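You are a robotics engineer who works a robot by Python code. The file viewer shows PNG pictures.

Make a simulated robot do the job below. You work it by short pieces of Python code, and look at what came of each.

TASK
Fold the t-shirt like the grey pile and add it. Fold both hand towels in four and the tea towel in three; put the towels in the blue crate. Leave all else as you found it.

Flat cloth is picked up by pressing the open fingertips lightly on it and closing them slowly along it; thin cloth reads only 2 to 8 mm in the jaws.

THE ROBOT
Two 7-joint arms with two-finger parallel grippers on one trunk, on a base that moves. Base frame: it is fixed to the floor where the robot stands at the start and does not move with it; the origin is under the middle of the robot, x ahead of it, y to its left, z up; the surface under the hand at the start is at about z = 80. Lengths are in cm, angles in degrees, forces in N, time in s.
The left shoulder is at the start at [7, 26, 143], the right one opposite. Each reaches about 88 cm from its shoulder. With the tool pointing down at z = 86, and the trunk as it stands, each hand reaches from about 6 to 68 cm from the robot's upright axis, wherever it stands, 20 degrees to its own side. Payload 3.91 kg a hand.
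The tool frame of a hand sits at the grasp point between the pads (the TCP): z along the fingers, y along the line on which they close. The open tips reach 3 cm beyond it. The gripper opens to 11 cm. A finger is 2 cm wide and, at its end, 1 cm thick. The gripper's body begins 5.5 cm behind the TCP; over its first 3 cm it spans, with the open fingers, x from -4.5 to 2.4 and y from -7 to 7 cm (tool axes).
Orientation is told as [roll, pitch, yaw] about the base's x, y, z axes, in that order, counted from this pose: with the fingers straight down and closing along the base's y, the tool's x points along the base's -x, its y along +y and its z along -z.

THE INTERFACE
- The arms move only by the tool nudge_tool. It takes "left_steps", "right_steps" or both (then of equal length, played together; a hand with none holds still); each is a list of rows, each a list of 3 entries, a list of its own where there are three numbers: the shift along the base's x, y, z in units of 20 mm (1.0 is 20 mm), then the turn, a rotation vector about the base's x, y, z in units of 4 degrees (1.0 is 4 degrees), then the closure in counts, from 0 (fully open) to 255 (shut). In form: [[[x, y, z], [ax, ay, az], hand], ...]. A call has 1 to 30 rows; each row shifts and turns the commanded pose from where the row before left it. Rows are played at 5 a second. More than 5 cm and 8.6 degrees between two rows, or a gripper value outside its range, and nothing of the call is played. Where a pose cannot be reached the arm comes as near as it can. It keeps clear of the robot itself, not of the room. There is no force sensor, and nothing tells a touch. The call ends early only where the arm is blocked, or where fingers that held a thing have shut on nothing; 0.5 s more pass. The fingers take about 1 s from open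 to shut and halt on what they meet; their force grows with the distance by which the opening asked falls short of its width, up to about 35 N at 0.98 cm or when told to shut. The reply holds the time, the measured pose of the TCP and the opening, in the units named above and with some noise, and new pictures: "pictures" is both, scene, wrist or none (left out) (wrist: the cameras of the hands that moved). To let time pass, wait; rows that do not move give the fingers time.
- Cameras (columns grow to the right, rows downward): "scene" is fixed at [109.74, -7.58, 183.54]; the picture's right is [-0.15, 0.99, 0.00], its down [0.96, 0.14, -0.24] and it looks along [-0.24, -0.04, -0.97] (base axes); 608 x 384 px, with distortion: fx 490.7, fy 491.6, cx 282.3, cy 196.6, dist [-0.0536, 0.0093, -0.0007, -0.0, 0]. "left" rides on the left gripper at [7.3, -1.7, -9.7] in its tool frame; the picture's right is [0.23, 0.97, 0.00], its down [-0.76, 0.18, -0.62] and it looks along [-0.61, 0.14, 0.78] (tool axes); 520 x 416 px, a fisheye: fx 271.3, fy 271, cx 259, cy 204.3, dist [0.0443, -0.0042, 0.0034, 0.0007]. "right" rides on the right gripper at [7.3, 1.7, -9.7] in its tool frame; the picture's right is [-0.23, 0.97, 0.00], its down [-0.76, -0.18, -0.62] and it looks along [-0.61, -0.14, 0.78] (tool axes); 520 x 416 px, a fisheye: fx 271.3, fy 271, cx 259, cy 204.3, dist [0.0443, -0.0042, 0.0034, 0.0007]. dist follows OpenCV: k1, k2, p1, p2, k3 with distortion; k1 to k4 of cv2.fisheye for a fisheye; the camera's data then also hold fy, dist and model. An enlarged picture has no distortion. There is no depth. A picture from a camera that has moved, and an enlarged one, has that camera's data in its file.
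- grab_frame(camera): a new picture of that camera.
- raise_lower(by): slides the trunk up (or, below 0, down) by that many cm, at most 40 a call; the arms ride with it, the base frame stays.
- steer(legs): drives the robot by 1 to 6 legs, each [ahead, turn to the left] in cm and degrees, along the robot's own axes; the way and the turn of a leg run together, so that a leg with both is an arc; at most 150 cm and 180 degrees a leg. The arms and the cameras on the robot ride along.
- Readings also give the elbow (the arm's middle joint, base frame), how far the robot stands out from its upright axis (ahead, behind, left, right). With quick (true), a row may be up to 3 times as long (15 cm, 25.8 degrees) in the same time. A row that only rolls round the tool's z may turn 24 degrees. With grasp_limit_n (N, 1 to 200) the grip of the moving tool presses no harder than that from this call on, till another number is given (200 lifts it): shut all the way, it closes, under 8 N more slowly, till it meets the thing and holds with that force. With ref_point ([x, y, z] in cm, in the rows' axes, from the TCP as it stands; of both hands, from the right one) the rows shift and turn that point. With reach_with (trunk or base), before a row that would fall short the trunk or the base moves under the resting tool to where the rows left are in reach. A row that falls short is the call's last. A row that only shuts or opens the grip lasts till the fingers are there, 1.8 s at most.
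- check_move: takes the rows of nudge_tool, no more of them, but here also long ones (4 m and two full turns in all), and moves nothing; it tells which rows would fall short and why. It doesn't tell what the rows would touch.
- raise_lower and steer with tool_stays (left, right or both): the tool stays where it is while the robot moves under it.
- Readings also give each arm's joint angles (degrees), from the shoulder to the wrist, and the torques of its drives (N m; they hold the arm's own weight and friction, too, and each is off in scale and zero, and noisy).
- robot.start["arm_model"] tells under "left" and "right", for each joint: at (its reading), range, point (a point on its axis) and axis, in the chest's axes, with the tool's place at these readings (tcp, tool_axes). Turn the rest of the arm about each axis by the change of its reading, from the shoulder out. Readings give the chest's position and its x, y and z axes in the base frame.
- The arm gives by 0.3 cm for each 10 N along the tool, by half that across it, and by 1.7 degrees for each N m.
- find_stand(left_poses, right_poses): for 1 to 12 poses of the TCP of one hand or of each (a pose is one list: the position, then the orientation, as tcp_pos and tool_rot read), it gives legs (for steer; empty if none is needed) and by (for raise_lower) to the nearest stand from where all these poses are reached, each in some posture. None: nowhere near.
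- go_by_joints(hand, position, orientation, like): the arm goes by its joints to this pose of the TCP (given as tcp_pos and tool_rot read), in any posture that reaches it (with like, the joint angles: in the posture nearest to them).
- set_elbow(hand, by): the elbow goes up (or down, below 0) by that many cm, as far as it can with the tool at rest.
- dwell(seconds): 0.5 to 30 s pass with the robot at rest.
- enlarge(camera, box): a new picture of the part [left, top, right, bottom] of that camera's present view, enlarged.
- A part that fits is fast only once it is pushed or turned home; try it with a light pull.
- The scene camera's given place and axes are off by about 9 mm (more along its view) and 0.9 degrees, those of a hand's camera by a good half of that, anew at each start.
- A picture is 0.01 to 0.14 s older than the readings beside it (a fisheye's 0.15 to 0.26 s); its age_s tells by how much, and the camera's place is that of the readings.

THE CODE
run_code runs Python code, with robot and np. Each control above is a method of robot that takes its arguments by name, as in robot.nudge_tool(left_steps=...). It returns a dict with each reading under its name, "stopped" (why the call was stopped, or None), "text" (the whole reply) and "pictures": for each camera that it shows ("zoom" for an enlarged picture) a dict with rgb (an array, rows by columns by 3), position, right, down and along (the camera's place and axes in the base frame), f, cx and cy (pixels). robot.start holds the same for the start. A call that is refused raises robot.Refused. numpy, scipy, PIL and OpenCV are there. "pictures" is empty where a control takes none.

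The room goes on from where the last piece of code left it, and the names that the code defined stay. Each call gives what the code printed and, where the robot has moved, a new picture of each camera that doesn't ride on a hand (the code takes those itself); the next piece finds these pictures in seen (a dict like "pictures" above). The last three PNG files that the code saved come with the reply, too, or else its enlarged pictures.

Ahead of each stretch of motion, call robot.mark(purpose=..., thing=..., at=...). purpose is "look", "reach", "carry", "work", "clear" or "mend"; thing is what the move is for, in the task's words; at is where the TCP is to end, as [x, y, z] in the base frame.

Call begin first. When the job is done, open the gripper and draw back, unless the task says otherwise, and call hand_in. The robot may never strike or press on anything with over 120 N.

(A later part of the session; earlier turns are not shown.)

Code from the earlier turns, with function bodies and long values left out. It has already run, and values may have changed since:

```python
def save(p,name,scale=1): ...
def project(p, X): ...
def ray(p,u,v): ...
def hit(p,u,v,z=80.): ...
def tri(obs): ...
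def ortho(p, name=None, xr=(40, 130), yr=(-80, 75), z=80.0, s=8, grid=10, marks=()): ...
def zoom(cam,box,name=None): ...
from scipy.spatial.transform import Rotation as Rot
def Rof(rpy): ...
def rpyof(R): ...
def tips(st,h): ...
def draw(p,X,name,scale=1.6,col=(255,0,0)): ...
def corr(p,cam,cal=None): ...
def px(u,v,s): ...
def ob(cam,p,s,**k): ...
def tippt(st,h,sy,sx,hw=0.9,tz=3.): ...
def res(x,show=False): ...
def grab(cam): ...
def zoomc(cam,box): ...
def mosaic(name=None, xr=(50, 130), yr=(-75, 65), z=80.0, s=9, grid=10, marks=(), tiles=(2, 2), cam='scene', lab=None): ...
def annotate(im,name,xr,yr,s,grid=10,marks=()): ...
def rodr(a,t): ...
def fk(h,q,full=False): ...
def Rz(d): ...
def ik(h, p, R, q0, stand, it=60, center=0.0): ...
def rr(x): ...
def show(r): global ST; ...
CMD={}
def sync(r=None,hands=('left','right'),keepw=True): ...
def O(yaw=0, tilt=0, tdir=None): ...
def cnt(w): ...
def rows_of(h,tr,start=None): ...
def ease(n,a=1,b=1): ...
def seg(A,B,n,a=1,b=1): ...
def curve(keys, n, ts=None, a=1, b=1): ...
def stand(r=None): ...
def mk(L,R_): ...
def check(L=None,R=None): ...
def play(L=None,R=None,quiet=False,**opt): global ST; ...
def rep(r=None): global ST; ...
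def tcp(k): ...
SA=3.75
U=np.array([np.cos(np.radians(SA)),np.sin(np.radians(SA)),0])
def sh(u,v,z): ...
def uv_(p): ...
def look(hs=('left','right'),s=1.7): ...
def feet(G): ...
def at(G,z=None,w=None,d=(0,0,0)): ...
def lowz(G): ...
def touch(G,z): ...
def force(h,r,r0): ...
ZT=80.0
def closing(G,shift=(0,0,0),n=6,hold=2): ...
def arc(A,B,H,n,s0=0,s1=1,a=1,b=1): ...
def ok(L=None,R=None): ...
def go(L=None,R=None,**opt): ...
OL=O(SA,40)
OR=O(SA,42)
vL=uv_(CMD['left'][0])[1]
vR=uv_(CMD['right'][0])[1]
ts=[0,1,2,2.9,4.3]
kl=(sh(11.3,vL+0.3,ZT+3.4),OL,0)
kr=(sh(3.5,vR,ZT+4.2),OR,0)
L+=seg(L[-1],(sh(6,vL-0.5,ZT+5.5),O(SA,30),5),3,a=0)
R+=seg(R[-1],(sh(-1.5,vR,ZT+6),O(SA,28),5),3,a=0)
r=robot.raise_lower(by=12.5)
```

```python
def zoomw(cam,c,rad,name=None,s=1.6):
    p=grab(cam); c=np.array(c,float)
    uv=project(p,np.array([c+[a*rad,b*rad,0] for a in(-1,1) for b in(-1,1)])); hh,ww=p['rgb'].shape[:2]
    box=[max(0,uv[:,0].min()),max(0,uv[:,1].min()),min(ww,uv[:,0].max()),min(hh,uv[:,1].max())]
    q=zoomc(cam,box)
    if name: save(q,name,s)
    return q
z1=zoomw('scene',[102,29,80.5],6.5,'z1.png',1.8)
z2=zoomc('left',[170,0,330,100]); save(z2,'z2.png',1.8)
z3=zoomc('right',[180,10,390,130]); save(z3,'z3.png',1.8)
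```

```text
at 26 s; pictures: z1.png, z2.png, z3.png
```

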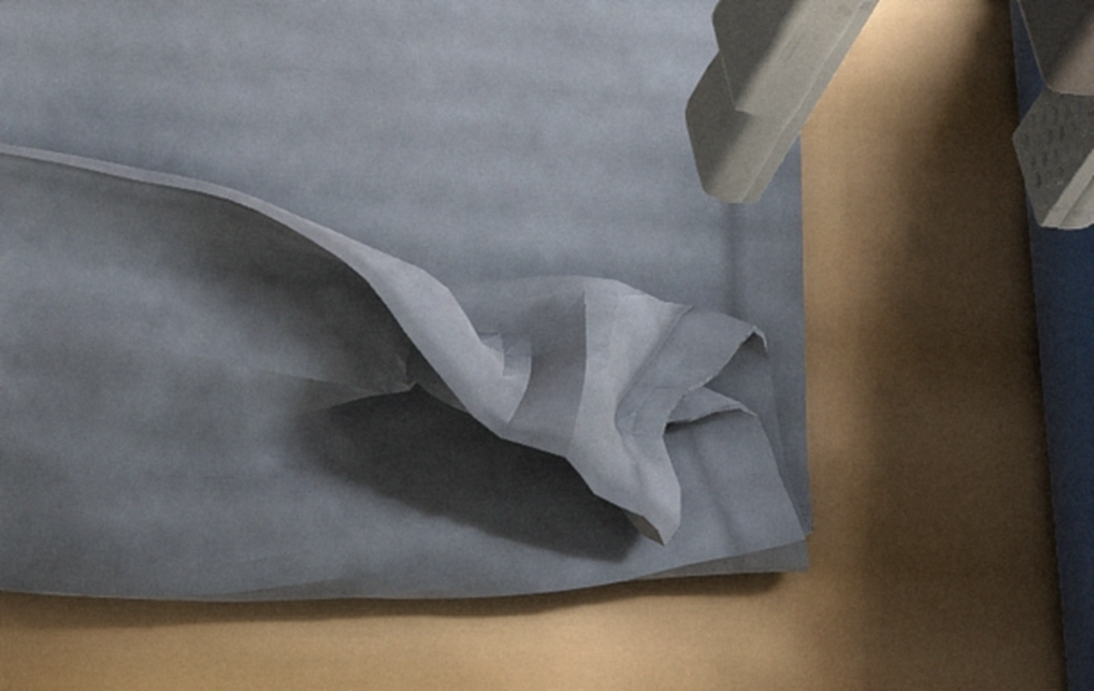

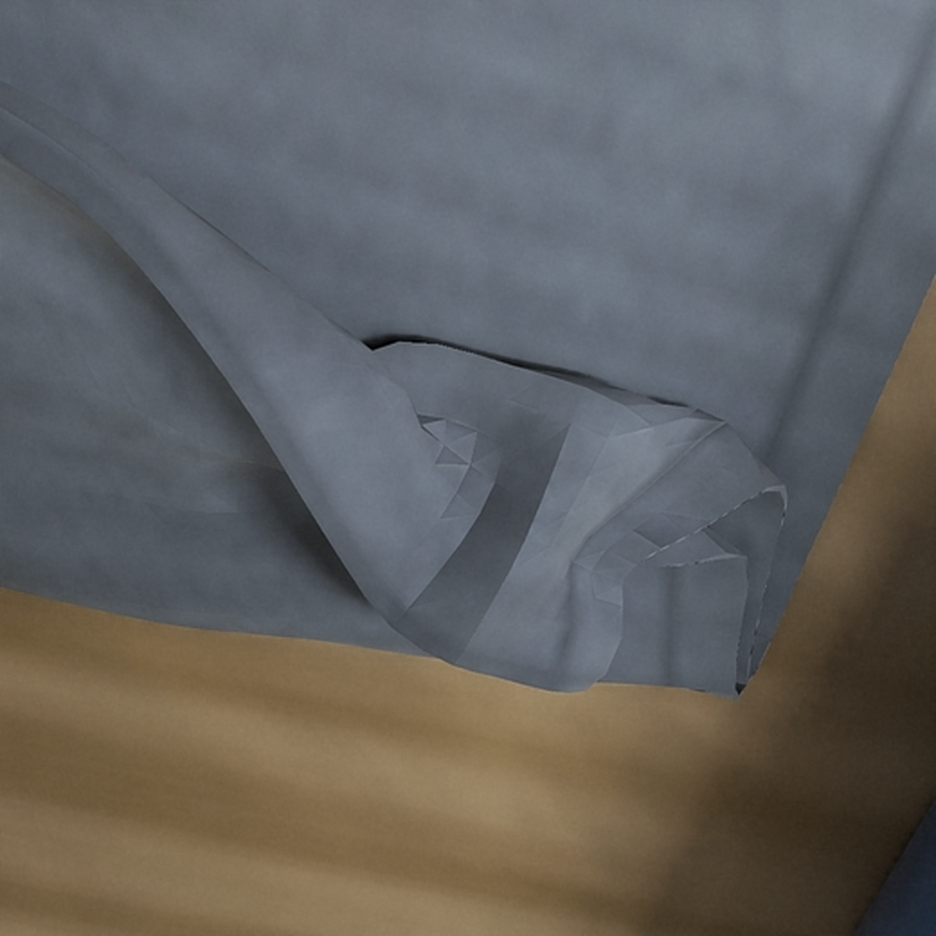

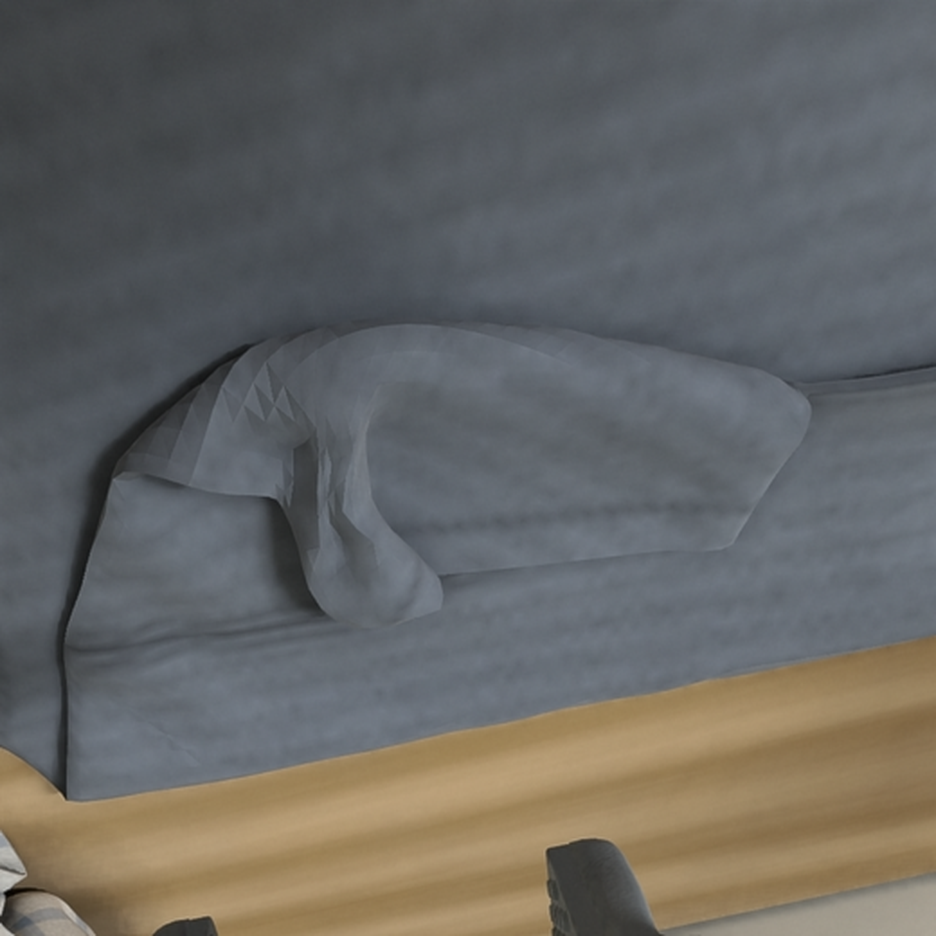

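```python
for n,a,b in [('tip',(662,543),(597,688)),('edge',(505,437),(403,615)),('hemU',(755,333),(780,488)),('hem2',(753,413),(745,556)),('fold',(808,538),(740,693)),('rid',(585,292),(571,423))]:
    X,e=tri([(z1,*px(*a,1.8)),(z2,*px(*b,1.8))]); print(n,np.round(X,2),uv_(X),np.round(e,2))
z4=zoomw('scene',[100,-16,80.5],9,'z1.png',1.8)
```

```text
tip [106.03  31.05  82.27] [12.89 -4.02] [0.13 0.13]
edge [104.39  26.84  84.01] [10.98 -8.12] [0. 0.]
hemU [101.26  33.04  81.54] [ 8.26 -1.72] [0.07 0.07]
hem2 [102.94  33.14  81.25] [ 9.95 -1.73] [0.01 0.01]
fold [105.42  34.19  81.89] [12.49 -0.84] [0.01 0.01]
rid [100.99  28.97  82.29] [ 7.73 -5.76] [0.02 0.02]
at 26 s; pictures: z1.png
```

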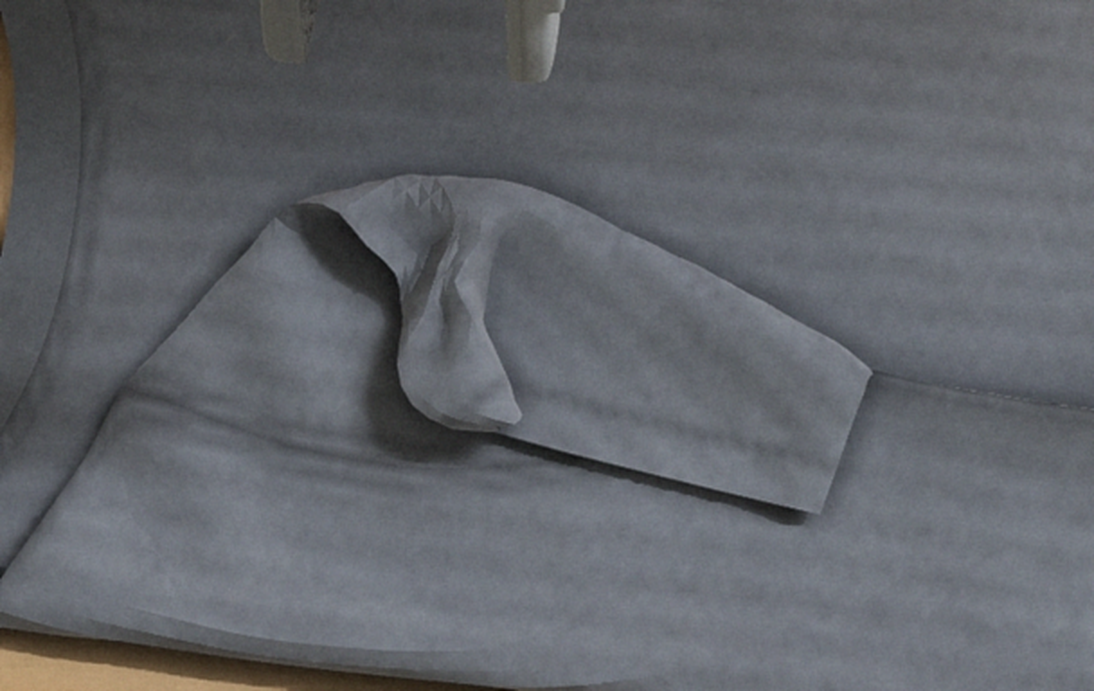

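```python
for n,a,b in [('tip',(521,414),(441,608)),('C',(820,513),(728,548)),('pit',(872,374),(810,402)),('side',(300,204),(125,474)),('bulge',(415,405),(325,615)),('sh',(0,610),(68,799))]:
    X,e=tri([(z4,*px(*a,1.8)),(z3,*px(*b,1.8))]); print(n,np.round(X,2),uv_(X),np.round(e,2))
def tryposes(h,ks,n=4):
    tr=[]; a=CMD[h]
    for k in ks: tr+=seg(a,k,n,0,0); a=k
    kw,_=mk(tr if h=='left' else None,tr if h=='right' else None)
    return robot.check_move(**kw)['text']
for yaw in (-90,90,45,0):
    print('L',yaw,tryposes('left',[(sh(-22,-2,86),O(SA+yaw),4),(sh(-22,-2,80.2),O(SA+yaw),4),(sh(-13,-2,88),O(SA+yaw),0),(sh(-4,-2,82),O(SA+yaw),0)],6))
    print('R',yaw,tryposes('right',[(sh(-28,-53,86),O(SA+yaw),4),(sh(-28,-53,80.2),O(SA+yaw),4),(sh(-13,-53,93),O(SA+yaw),0),(sh(3,-53,82),O(SA+yaw),0)],6))
```

```text
tip [102.59 -16.58  83.46] [  6.35 -51.32] [0.11 0.11]
C [104.02  -7.61  81.63] [  8.36 -42.46] [0.14 0.14]
pit [99.78 -6.61 81.78] [  4.19 -41.19] [0.05 0.05]
side [ 97.43 -24.19  82.65] [  0.7  -58.57] [0.11 0.11]
bulge [102.74 -19.85  82.7 ] [  6.29 -54.59] [0.2 0.2]
sh [110.22 -30.87  81.35] [ 13.03 -66.08] [0.19 0.19]
L -90 every row is in reach
R -90 every row is in reach
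L 90 left hand would fall short: row 1, 2, 3, 4, 5, 6, 7, 8, 9, 10, 11, 12, 13, 14, 15, 16, 17, 18, 19, 20, 21, 22, 23, 24 (row 1: joint 5, 7 at its end (1 is at the shoulder); short by 1.8 cm and 6.0 degrees; another posture of the arm reaches the last pose; with reach_with the robot looks for a place from which the rows are in reach)
R 90 every row is in reach
L 45 left hand would fall short: row 2, 3, 4, 5, 6, 7, 8, 9, 10, 11, 14, 15, 16, 17, 18, 19, 20, 21, 22 (row 2: joint 5, 7 at its end (1 is at the shoulder); short by 4.4 cm and 8.0 degrees; another posture of the arm reaches the last pose; with reach_with the robot looks for a place from which the rows are in reach)
R 45 right hand would fall short: row 18, 19, 20 (row 18: the arm would meet the robot's body; short by 1.1 cm and 0.0 degrees; another posture of the arm reaches the last pose; with reach_with the robot looks for a place from which the rows are in reach)
L 0 every row is in reach
R 0 right hand would fall short: row 17, 18 (row 17: the arm would meet the robot's body; short by 3.1 cm and 0.0 degrees; another posture of the arm reaches the last pose; with reach_with the robot looks for a place from which the rows are in reach)
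at 26 s; pictures: scene
```

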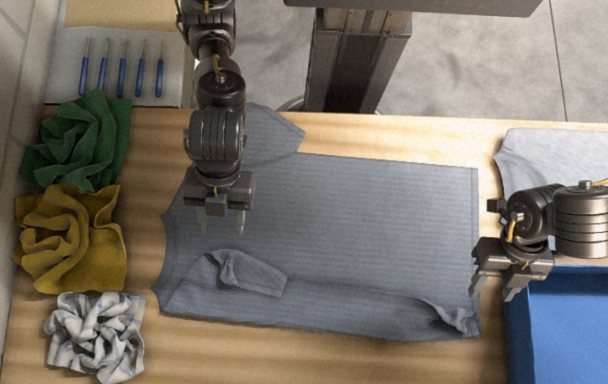

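```python
k1=(sh(17.2,-6.4,85.5),O(SA,14),2.4); k2=(sh(15.0,-6.4,82.3),O(SA,10),2.4); k3=(sh(9.5,-6.2,82.0),O(SA,4),2.4); k4=(sh(5.5,-5.4,81.5),O(SA,0),2.4)
L=curve([CMD['left'],k1,k2],8,b=0)+curve([k2,k3,k4],6,a=0)
robot.mark(purpose='mend',thing='t-shirt',at=tcp(k4))
r=go(L,None)
C=look(['left']); z1=zoomw('scene',[100,29,80.5],9,'z1.png',1.6)
```

```text
t 28.8 stopped None base [51.3, 2.93, 6.5] chest z 142.75
  left tip [98.69 29.15 81.58] err [-0.05 -0.04  0.08] rot [-0.2, -0.2, 3.4] w 2.45 
      q [61.6, 20.5, -106.9, 68.6, -55.1, -15.2, 134.1] elb [85.8, 43.6, 124.6] tq [29.64, 1.18, 8.21, 1.2, 0.1, -0.06, -0.06]
  right tip [ 94.89 -19.48  98.49] err [-0.02 -0.02  0.05] rot [0.0, -28.1, 3.7] w 4.99 
      q [-12.1, 9.4, -8.4, 132.5, 12.1, -91.8, 2.9] elb [57.3, -28.3, 105.5] tq [5.96, 2.13, 1.95, 7.37, 0.24, 0.48, 0.08]
at 29 s; pictures: scene, l.png, z1.png
```

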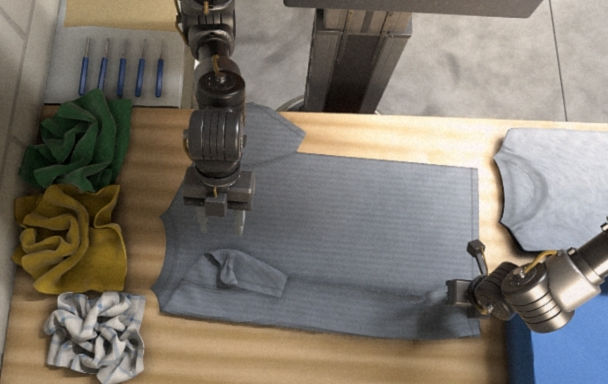

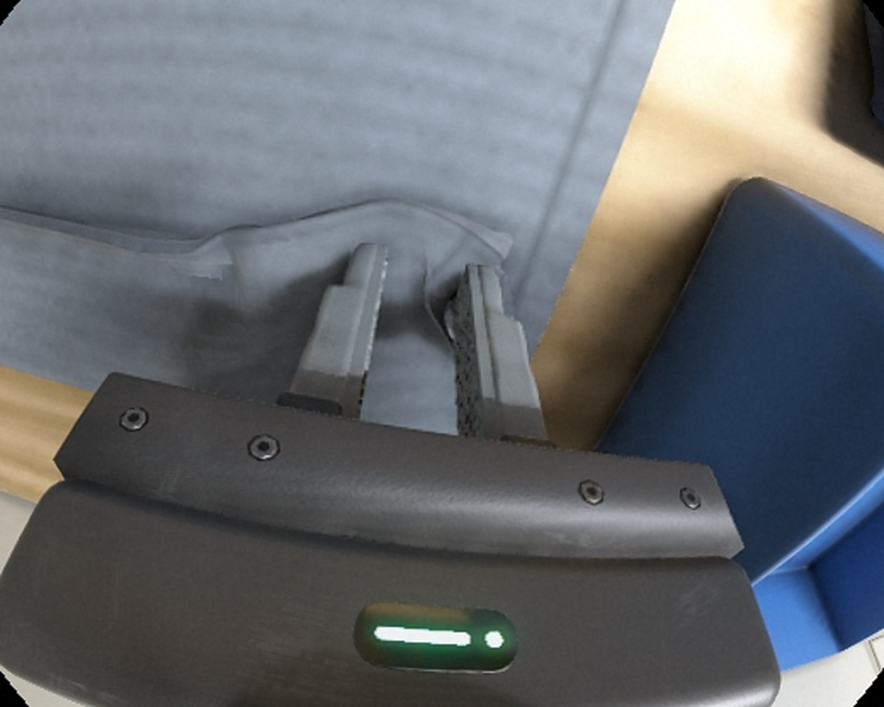

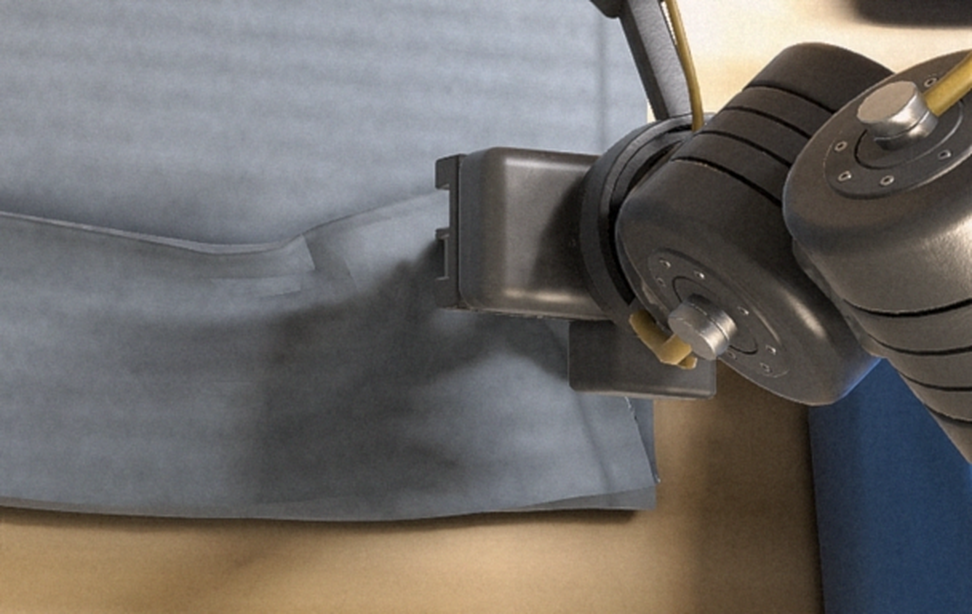

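```python
L=curve([CMD['left'],(sh(3.0,-4.4,81.1),O(SA,0),2.4),(sh(0,-3.2,81.1),O(SA-5,0),2.6),(sh(-6,-3,85),O(SA-30,0),3.2),(sh(-14,-3,87),O(SA-60,0),3.6)],14)
k1=(sh(12.5,-52.3,86),O(SA,14),2.6); k2=(sh(10.3,-52.3,82.0),O(SA,8),2.6); k3=(sh(4,-52.3,81.9),O(SA,5),2.6); k4=(sh(-2.5,-52.3,82.0),O(SA,5),2.6)
R=curve([CMD['right'],k1,k2],8,b=0)+curve([k2,k3,k4],7,a=0)
r=go(L,R)
C=look(); _=mosaic('m.png',xr=(60,125),yr=(-45,45),s=12,grid=5,marks=[sh(14.4,v,0) for v in range(-65,1,13)])
```

```text
t 32.4 stopped None base [51.3, 2.93, 6.5] chest z 142.74
  left tip [79.09 30.28 87.03] err [-0.03 -0.03  0.03] rot [0.0, -0.5, -56.6] w 3.55 
      q [64.4, 34.9, -120.5, 116.7, -55.4, -38.2, 102.2] elb [81.8, 52.2, 127.3] tq [22.02, 3.26, 6.99, 3.02, 0.03, -0.09, -0.01]
  right tip [ 93.81 -18.18  82.08] err [-0.02 -0.05  0.08] rot [0.0, -4.7, 3.7] w 2.59 
      q [-5.0, 0.9, -4.2, 99.3, 12.4, -89.7, -5.3] elb [61.3, -22.5, 104.8] tq [8.7, 0.52, 0.58, 8.42, 0.12, 0.02, 0.09]
at 32 s; pictures: scene, l.png, r.png, m.png
```

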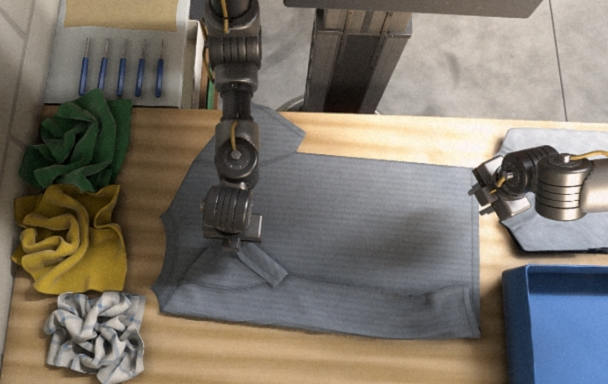

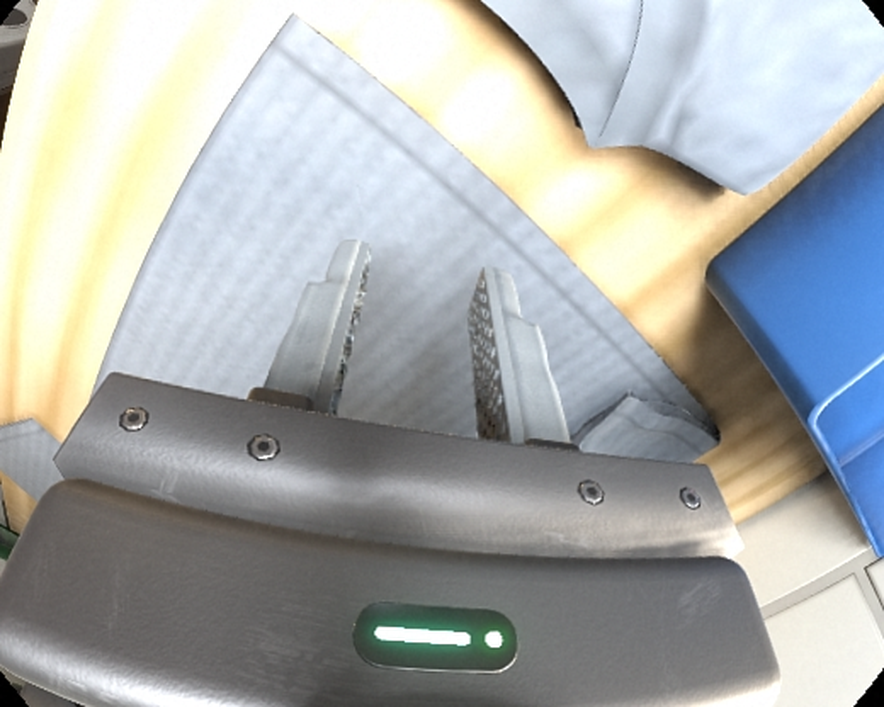

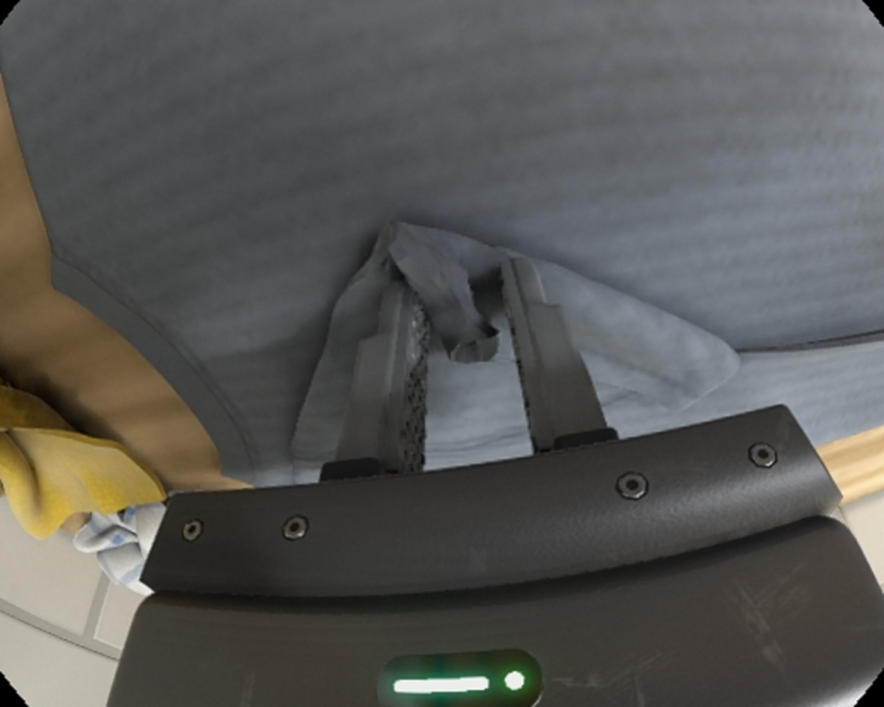

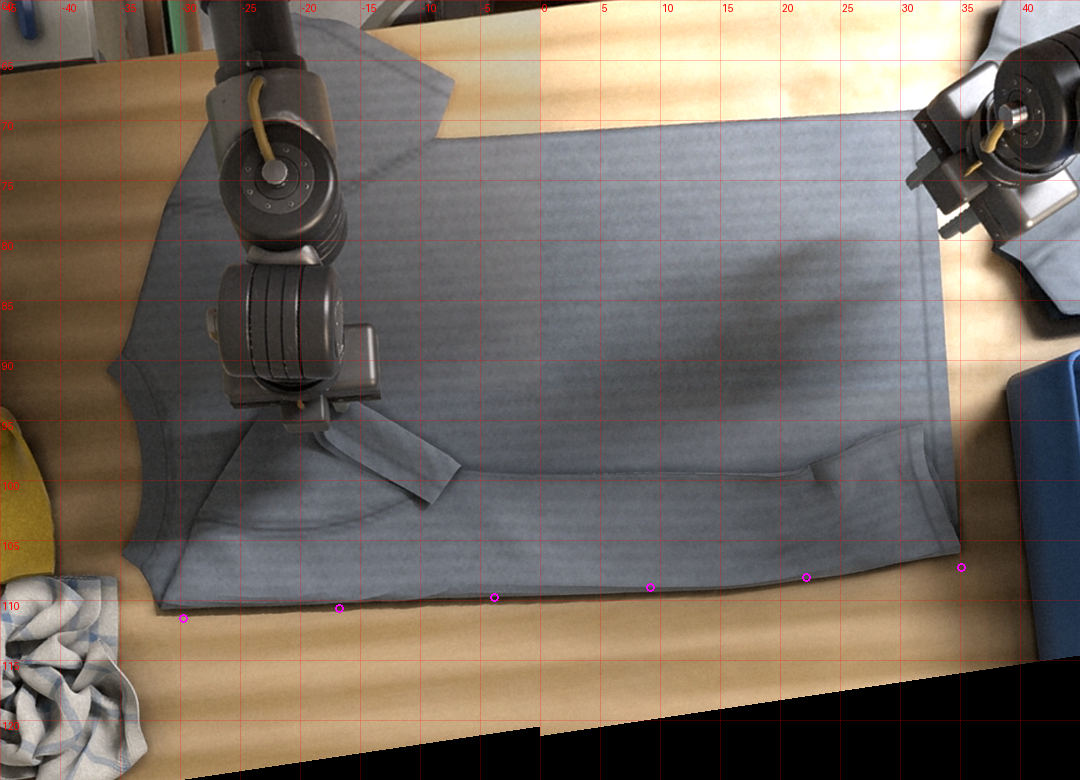

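```python
print('hem corner',hit(C['left'],*px(294,14,1.7),80.3),uv_(hit(C['left'],*px(294,14,1.7),80.3)))
TA=7.0; TU=np.array([np.cos(np.radians(TA)),np.sin(np.radians(TA)),0]); TV=np.array([-TU[1],TU[0],0])
def scoop(low,w,t,yaw,head=TA):
    # pose from the place of the lower finger's tip edge; fingers tilted by t toward 'head', closing in the upright plane
    Rr=O(head+yaw,t,head); n=Rr[:,1]*np.sign(Rr[2,1]); return (np.array(low,float)+n*w/2,Rr,w)
for yaw in (90,-90):
  for t in (60,50):
    S0=scoop([58.5,-20.9,79],7,t,yaw); S1=scoop([61.6,-20.5,75.8],7,t,yaw); S2=scoop([62.5,-20.4,80.1],0,t,yaw)
    R=curve([CMD['right'],(sh(-7,-52.6,81.6),O(SA,5),2.6),(sh(-11,-52.8,81.6),O(SA+yaw/12,5,SA),2.6),(sh(-17,-53,86),O(SA+yaw*.4,12,SA),4),(sh(-30,-53.3,87),O(SA+yaw*.85,t*.7,SA),6.5),S0],20)
    R2=R+seg(S0,S1,2)+seg(S1,S2,2)+arc(S2,(sh(5,-52.5,82.5),O(SA+yaw,-20,SA),0),15,6,a=0,b=0)
    kw,_=mk(None,R2); print(yaw,t,robot.check_move(**kw)['text'])
```

```text
hem corner [69.29712326 32.44324321 80.3       ] [-23.67  -0.22]
90 60 every row is in reach
90 50 right hand would fall short: row 29 (row 29: joint 6 at its end (1 is at the shoulder); short by 7.4 cm and 11.0 degrees; another posture of the arm reaches the last pose; with reach_with the robot looks for a place from which the rows are in reach)
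-90 60 every row is in reach
-90 50 right hand would fall short: row 29 (row 29: joint 6 at its end (1 is at the shoulder); short by 6.7 cm and 10.0 degrees; another posture of the arm reaches the last pose; with reach_with the robot looks for a place from which the rows are in reach)
at 32 s; pictures: scene
```

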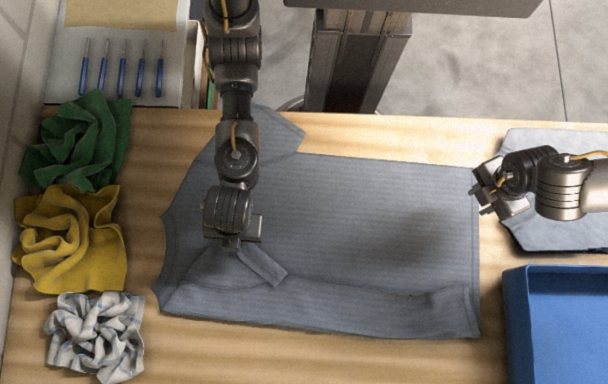

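```python
yaw,t=90,60
S0=scoop([57.5,-21.0,77.5],7,t,yaw)
R=curve([CMD['right'],(sh(-7,-52.6,81.6),O(SA,5),2.6),(sh(-11,-52.8,81.6),O(SA+yaw/12,5,SA),2.6),(sh(-17,-53,86),O(SA+yaw*.4,12,SA),4),(sh(-30,-53.3,87),O(SA+yaw*.85,t*.7,SA),6.5),(np.array([59.5,-20.8,84.5]),O(TA+yaw,t-3,TA),7),S0],24)
WP=3.6
GL=(sh(-23.7+0.6+WP/2,-2.2,ZT),O(SA-90),WP)
L=seg(CMD['left'],at(GL,83),8)
robot.mark(purpose='reach',thing='t-shirt',at=tcp(S0))
r=go(L,R)
C=look(); _=mosaic('m.png',xr=(55,120),yr=(-45,45),s=12,grid=5,marks=[sh(14.4,v,0) for v in range(-65,1,13)])
```

```text
t 38.5 stopped None base [51.3, 2.93, 6.5] chest z 142.79
  left tip [71.75 30.55 83.05] err [-0.04 -0.07  0.05] rot [0.0, -0.1, -86.2] w 3.55 
      q [54.8, 36.5, -124.2, 117.1, -46.9, -48.7, 67.0] elb [78.1, 52.8, 123.0] tq [17.55, 4.32, 4.81, 3.95, 0.0, -0.16, -0.03]
  right tip [ 59.2  -20.8   80.61] err [-0.04 -0.01  0.08] rot [-59.7, 0.1, 96.9] w 7.01 
      q [-49.9, 17.9, -44.8, 78.9, 54.5, 25.5, -61.9] elb [36.1, -34.6, 117.5] tq [-12.25, 1.59, -1.77, 4.27, 1.15, 0.86, 0.1]
at 39 s; pictures: scene, l.png, r.png, m.png
```

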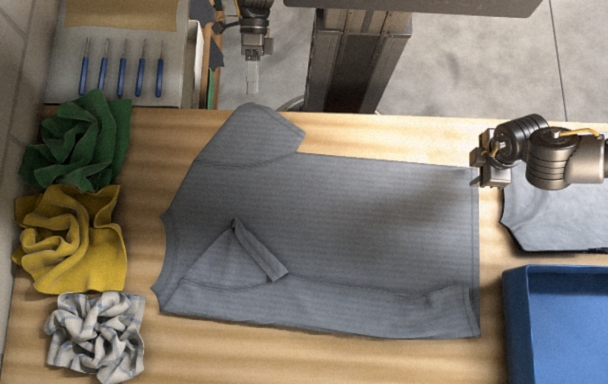

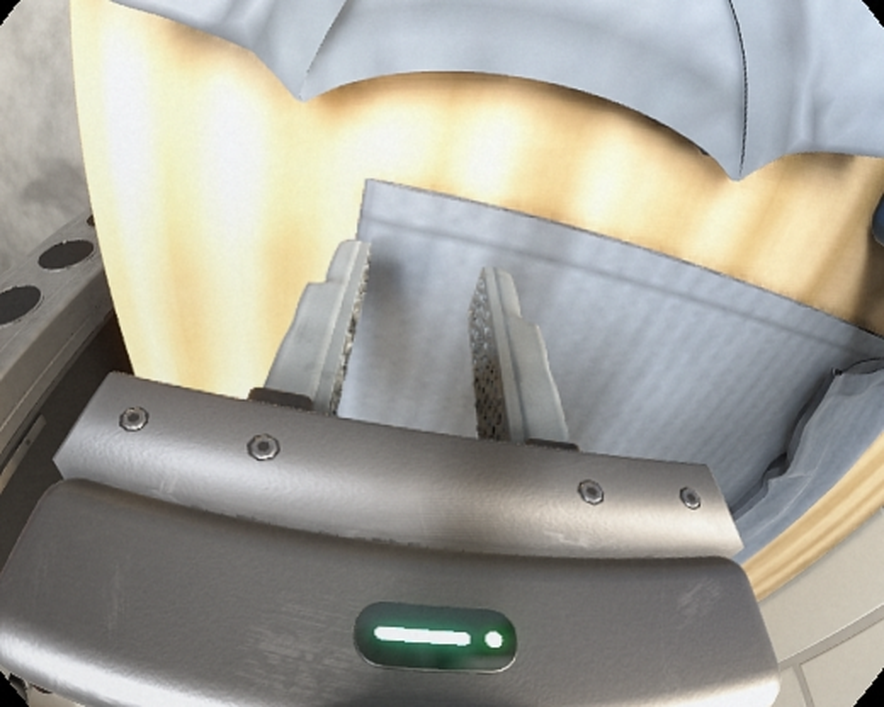

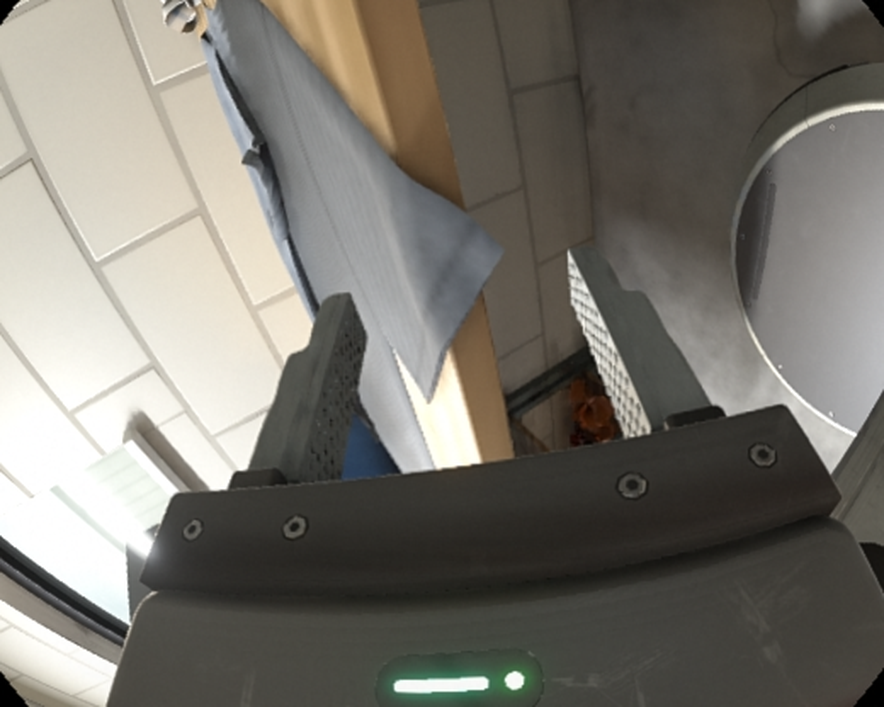

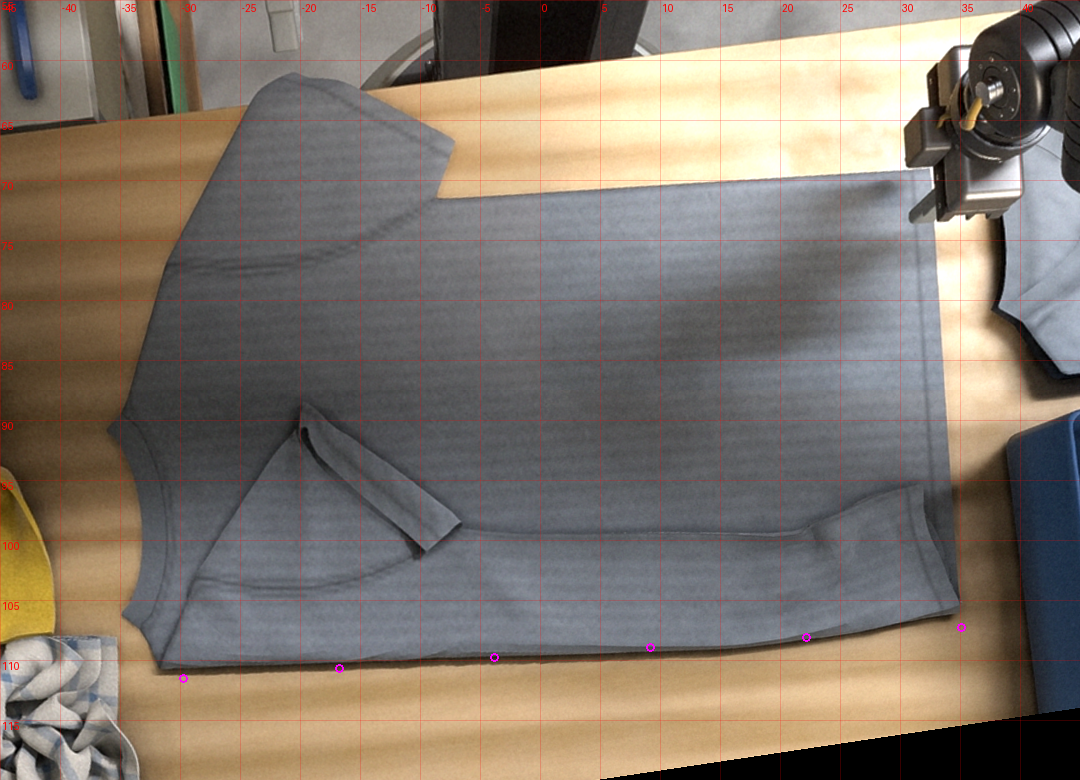

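```python
PS=grab('scene')
def wobs(x,y,z=80.): 
    u,v=project(PS,np.array([[x,y,z]]))[0]; return (PS,u,v)
print(tri([wobs(61.05,-20.7),(C['right'],*px(503,254,1.7))]))
print('C',tri([wobs(66.7,-7.1),(C['right'],*px(430,402,1.7))]))
for uv in [(357,5),(388,150),(452,350),(478,460)]: print(np.round(hit(C['right'],*px(*uv,1.7),80),2))
print('hem',hit(C['left'],*px(367,180,1.7),80.35),uv_(hit(C['left'],*px(367,180,1.7),80.35)))
```

```text
(array([ 60.1977138, -20.9006901,  78.196321 ]), [np.float64(0.03396968188998658), np.float64(0.03396968188998084)])
C (array([66.91292816, -7.20581174, 80.19515009]), [np.float64(0.1621869220528634), np.float64(0.16218692205287144)])
[ 63.83 -29.77  80.  ]
[ 64.13 -24.49  80.  ]
[ 62.24 -15.63  80.  ]
[61.8  -6.87 80.  ]
hem [69.17001382 32.48080873 80.35      ] [-23.79  -0.18]
at 39 s; pictures: none, as the robot has not moved
```

```python
S1=scoop([61.5,-20.6,76.2],7,t,yaw); S2=scoop([62.45,-20.5,80.1],3.2,t,yaw); S3=scoop([62.5,-20.5,80.25],0,t,yaw)
R=curve([CMD['right'],scoop([59.5,-20.8,76.2],7,t,yaw),S1],4,b=0)+seg(S1,S2,5,0,1)+seg(S2,S3,4,0,0)+[S3]*2
GL=touch(GL,79.97)
L=seg(CMD['left'],GL,5)+[GL]+closing(GL,U*1.5,6,2)
robot.mark(purpose='reach',thing='t-shirt',at=tcp(S3))
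r=go(L,R)
C=look()
```

```text
t 41.6 stopped None base [51.3, 2.93, 6.5] chest z 142.8
  left tip [73.19 30.59 80.25] err [-0.1  -0.13  0.28] rot [0.0, -0.1, -86.3] w 0.43 
      q [52.6, 35.9, -123.0, 110.1, -42.2, -45.4, 60.1] elb [77.6, 52.3, 121.9] tq [17.84, 5.86, 4.43, 2.2, 0.19, -0.52, -0.06]
  right tip [ 62.46 -20.53  80.44] err [-0.04 -0.03  0.19] rot [-60.1, 0.1, 96.8] w 0.29 
      q [-47.6, 19.1, -44.8, 82.0, 52.7, 21.7, -63.6] elb [37.4, -35.2, 116.6] tq [-11.93, 1.7, -1.61, 3.09, 0.71, 0.23, 0.08]
at 42 s; pictures: scene, l.png, r.png
```

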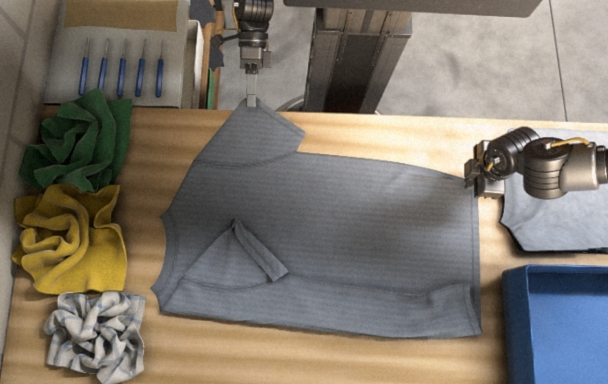

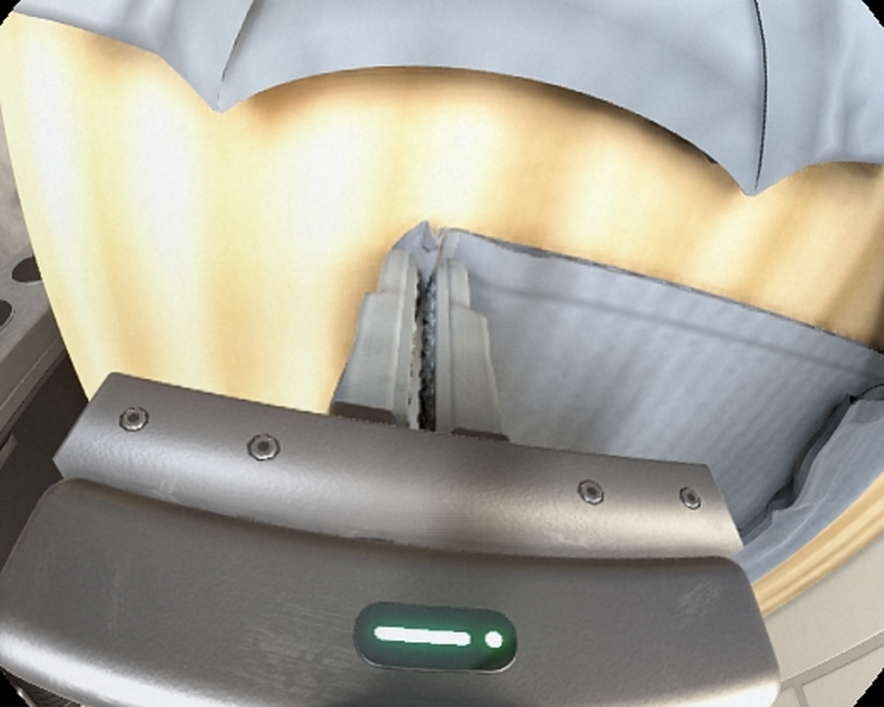

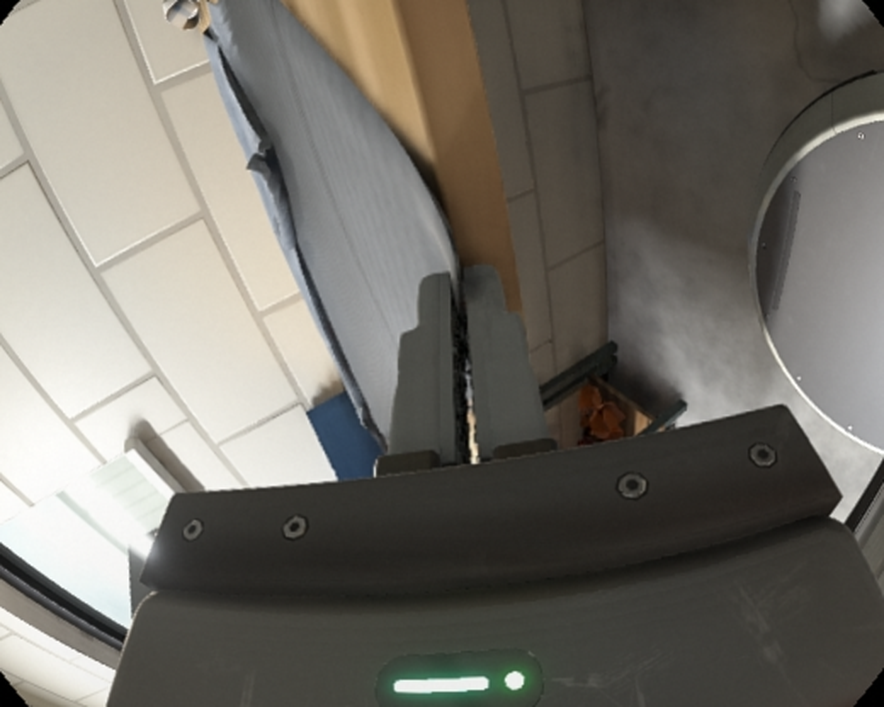

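```python
AL=CMD['left']; AR=CMD['right']
uL,vL=uv_(AL[0]); uR,vR=uv_(AR[0]); print(uL,vL,uR,vR)
leanL=Rot.from_rotvec(U*np.radians(8)).as_matrix()
BL=(sh(-9.3,vL,82.2),leanL@O(SA-90,-15,SA),0); BR=(sh(5.0,vR,82.6),O(SA+90,-18,SA),0)
print(BL[1][:,2],tcp(BL))
L=arc(AL,BL,4.3,18,s1=0.9); R=arc(AR,BR,15,18,s1=0.9)
robot.mark(purpose='work',thing='t-shirt',at=tcp(BR))
r=go(L,R)
C=look(); _=mosaic('m.png',xr=(55,120),yr=(-45,45),s=12,grid=5,marks=[sh(-13,v,0) for v in range(-65,1,13)])
```

```text
-19.8 -2.2 -33.91 -52.61
[-0.26705709  0.11721549 -0.9565255 ] [84.6, 31.1, 85.1]
t 47.2 stopped None base [51.3, 2.93, 6.5] chest z 142.76
  left tip [82.65 31.33 83.55] err [-0.06 -0.02  0.08] rot [-13.4, 6.9, -86.5] w 0.41 
      q [64.4, 24.9, -118.5, 93.4, -63.8, -15.9, 67.9] elb [85.1, 46.6, 126.1] tq [25.14, 1.21, 6.98, 1.99, -0.32, 0.0, -0.08]
  right tip [ 97.45 -18.18  87.68] err [-0.    0.03  0.1 ] rot [10.3, 0.1, 93.9] w 0.26 
      q [9.4, -1.1, 2.9, 92.7, -4.4, -112.3, -85.7] elb [70.6, -20.5, 105.9] tq [13.93, 0.76, -0.09, 7.63, 0.13, -0.18, 0.14]
at 48 s; pictures: scene, l.png, r.png, m.png
```

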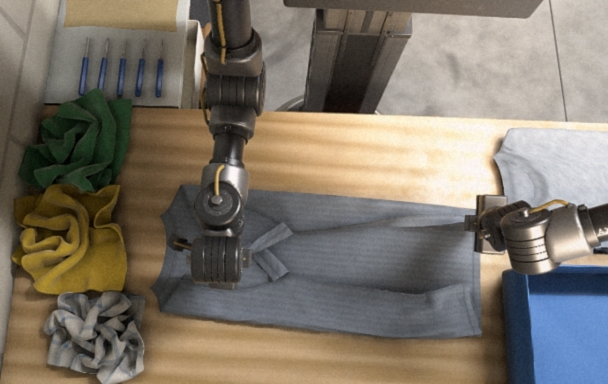

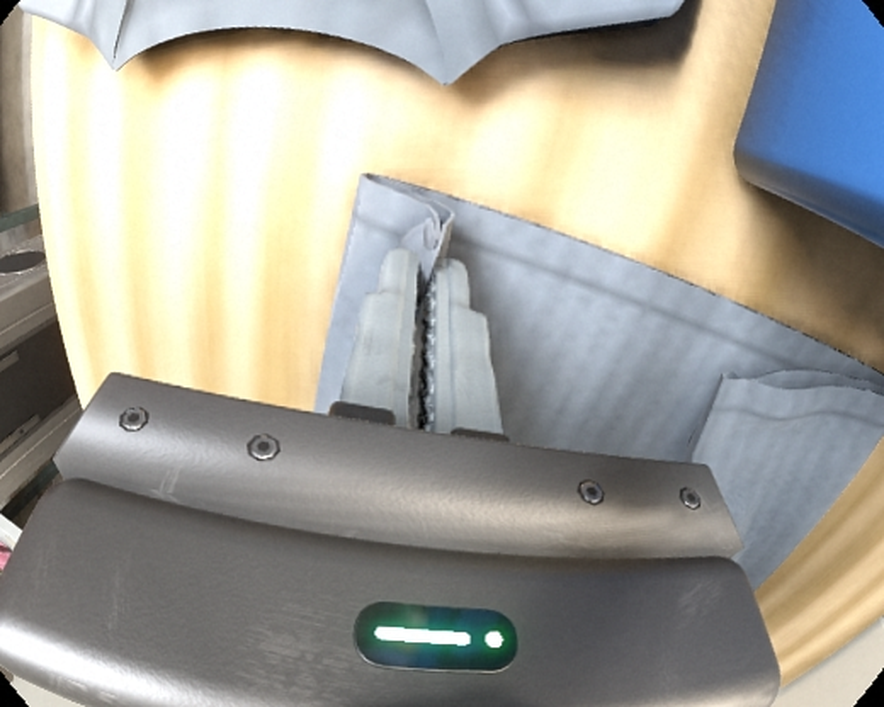

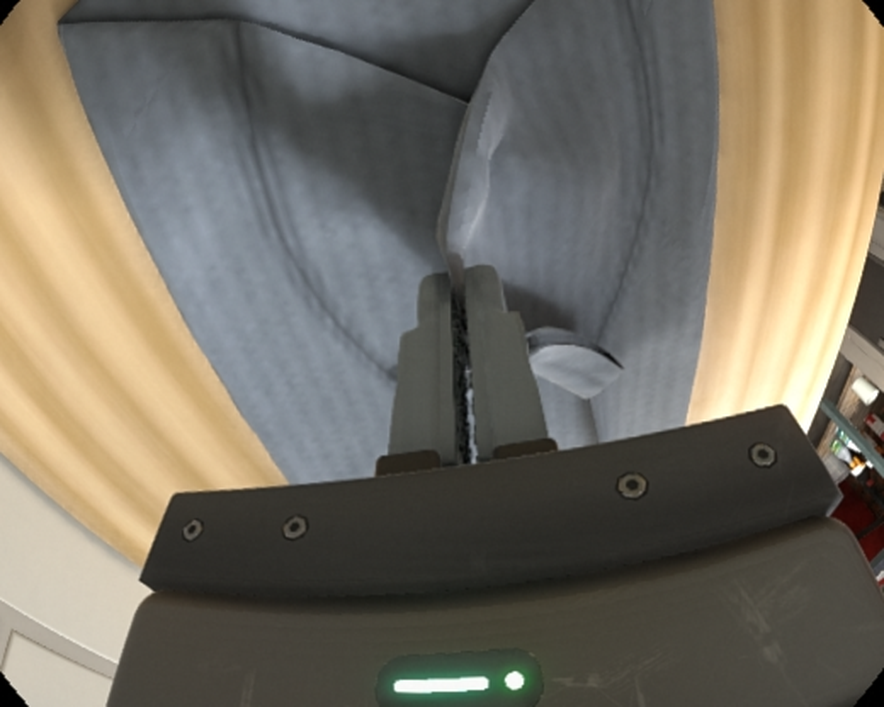

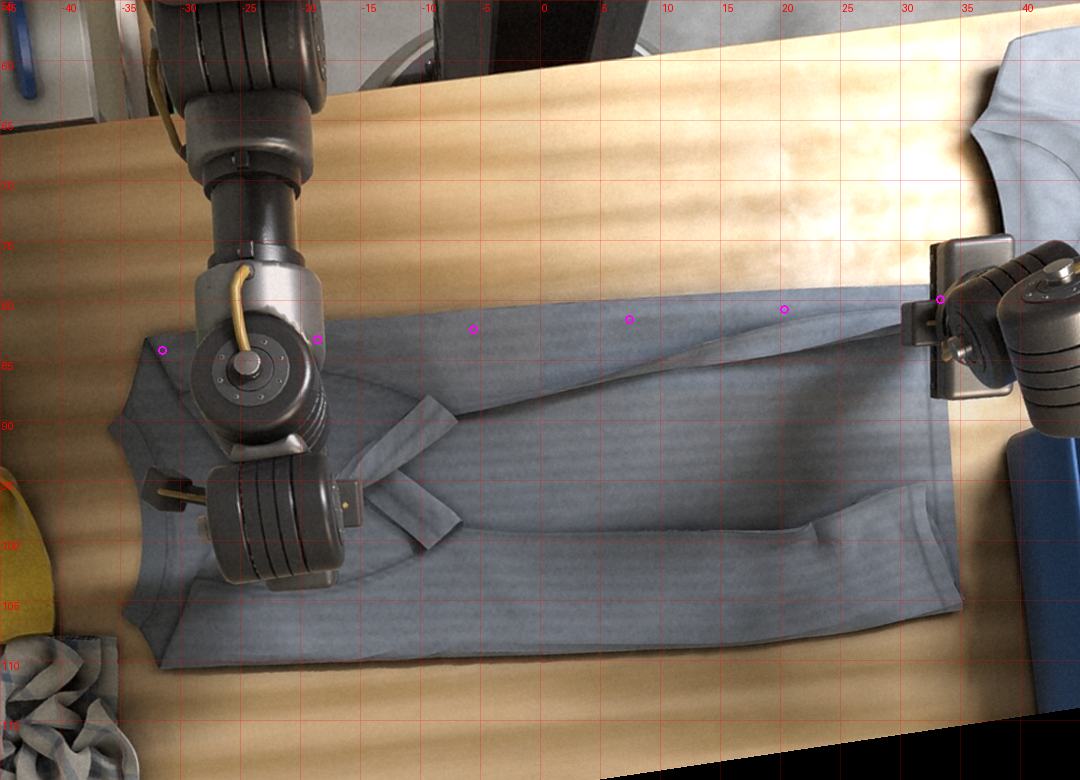

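```python
BL=(sh(-7.3,vL,82.1),leanL@O(SA-90,-15,SA),0); BR=(sh(7.3,vR,82.7),O(SA+90,-14,SA),0)
L=seg(CMD['left'],BL,5); R=seg(CMD['right'],BR,5)
L+=[at(BL,w=2.4,d=U*.5),at(BL,w=3,d=U*1.6)]; R+=[at(BR,w=2.4,d=U*.5),at(BR,w=3,d=U*1.6)]
OL=leanL@O(SA-90,-8,SA); OR=O(SA+90,-6,SA)
L+=curve([L[-1],(sh(-3,vL,82.0),OL,3),(sh(0.5,vL,82.0),OL,3),(sh(2.5,vL-1,87),O(SA-90,0),3)],9,a=0)
R+=curve([R[-1],(sh(11.5,vR,82.4),OR,3),(sh(13.5,vR,83),OR,3),(sh(13.5,vR+3,89),O(SA+90,0),3)],9,a=0)
r=go(L,R)
C=look(); _=mosaic('m.png',xr=(55,120),yr=(-45,45),s=12,grid=5,marks=[sh(-13,v,0) for v in range(-65,1,13)])
```

```text
t 51.2 stopped None base [51.3, 2.93, 6.5] chest z 142.78
  left tip [95.58 31.13 87.08] err [-0.02 -0.05  0.08] rot [-0.3, -0.1, -86.3] w 3.0 
      q [71.6, 26.8, -116.5, 87.7, -54.5, -14.7, 57.1] elb [86.4, 47.8, 130.41] tq [29.49, 0.83, 8.9, 0.93, -0.04, -0.09, -0.05]
  right tip [109.58 -14.42  89.05] err [-0.04 -0.01  0.05] rot [0.2, 0.0, 93.9] w 3.05 
      q [23.1, -1.2, -0.8, 76.1, -4.7, -99.4, -81.5] elb [78.9, -19.2, 109.2] tq [19.01, -1.06, 0.04, 8.6, 0.11, -0.12, 0.08]
at 51 s; pictures: scene, l.png, r.png, m.png
```

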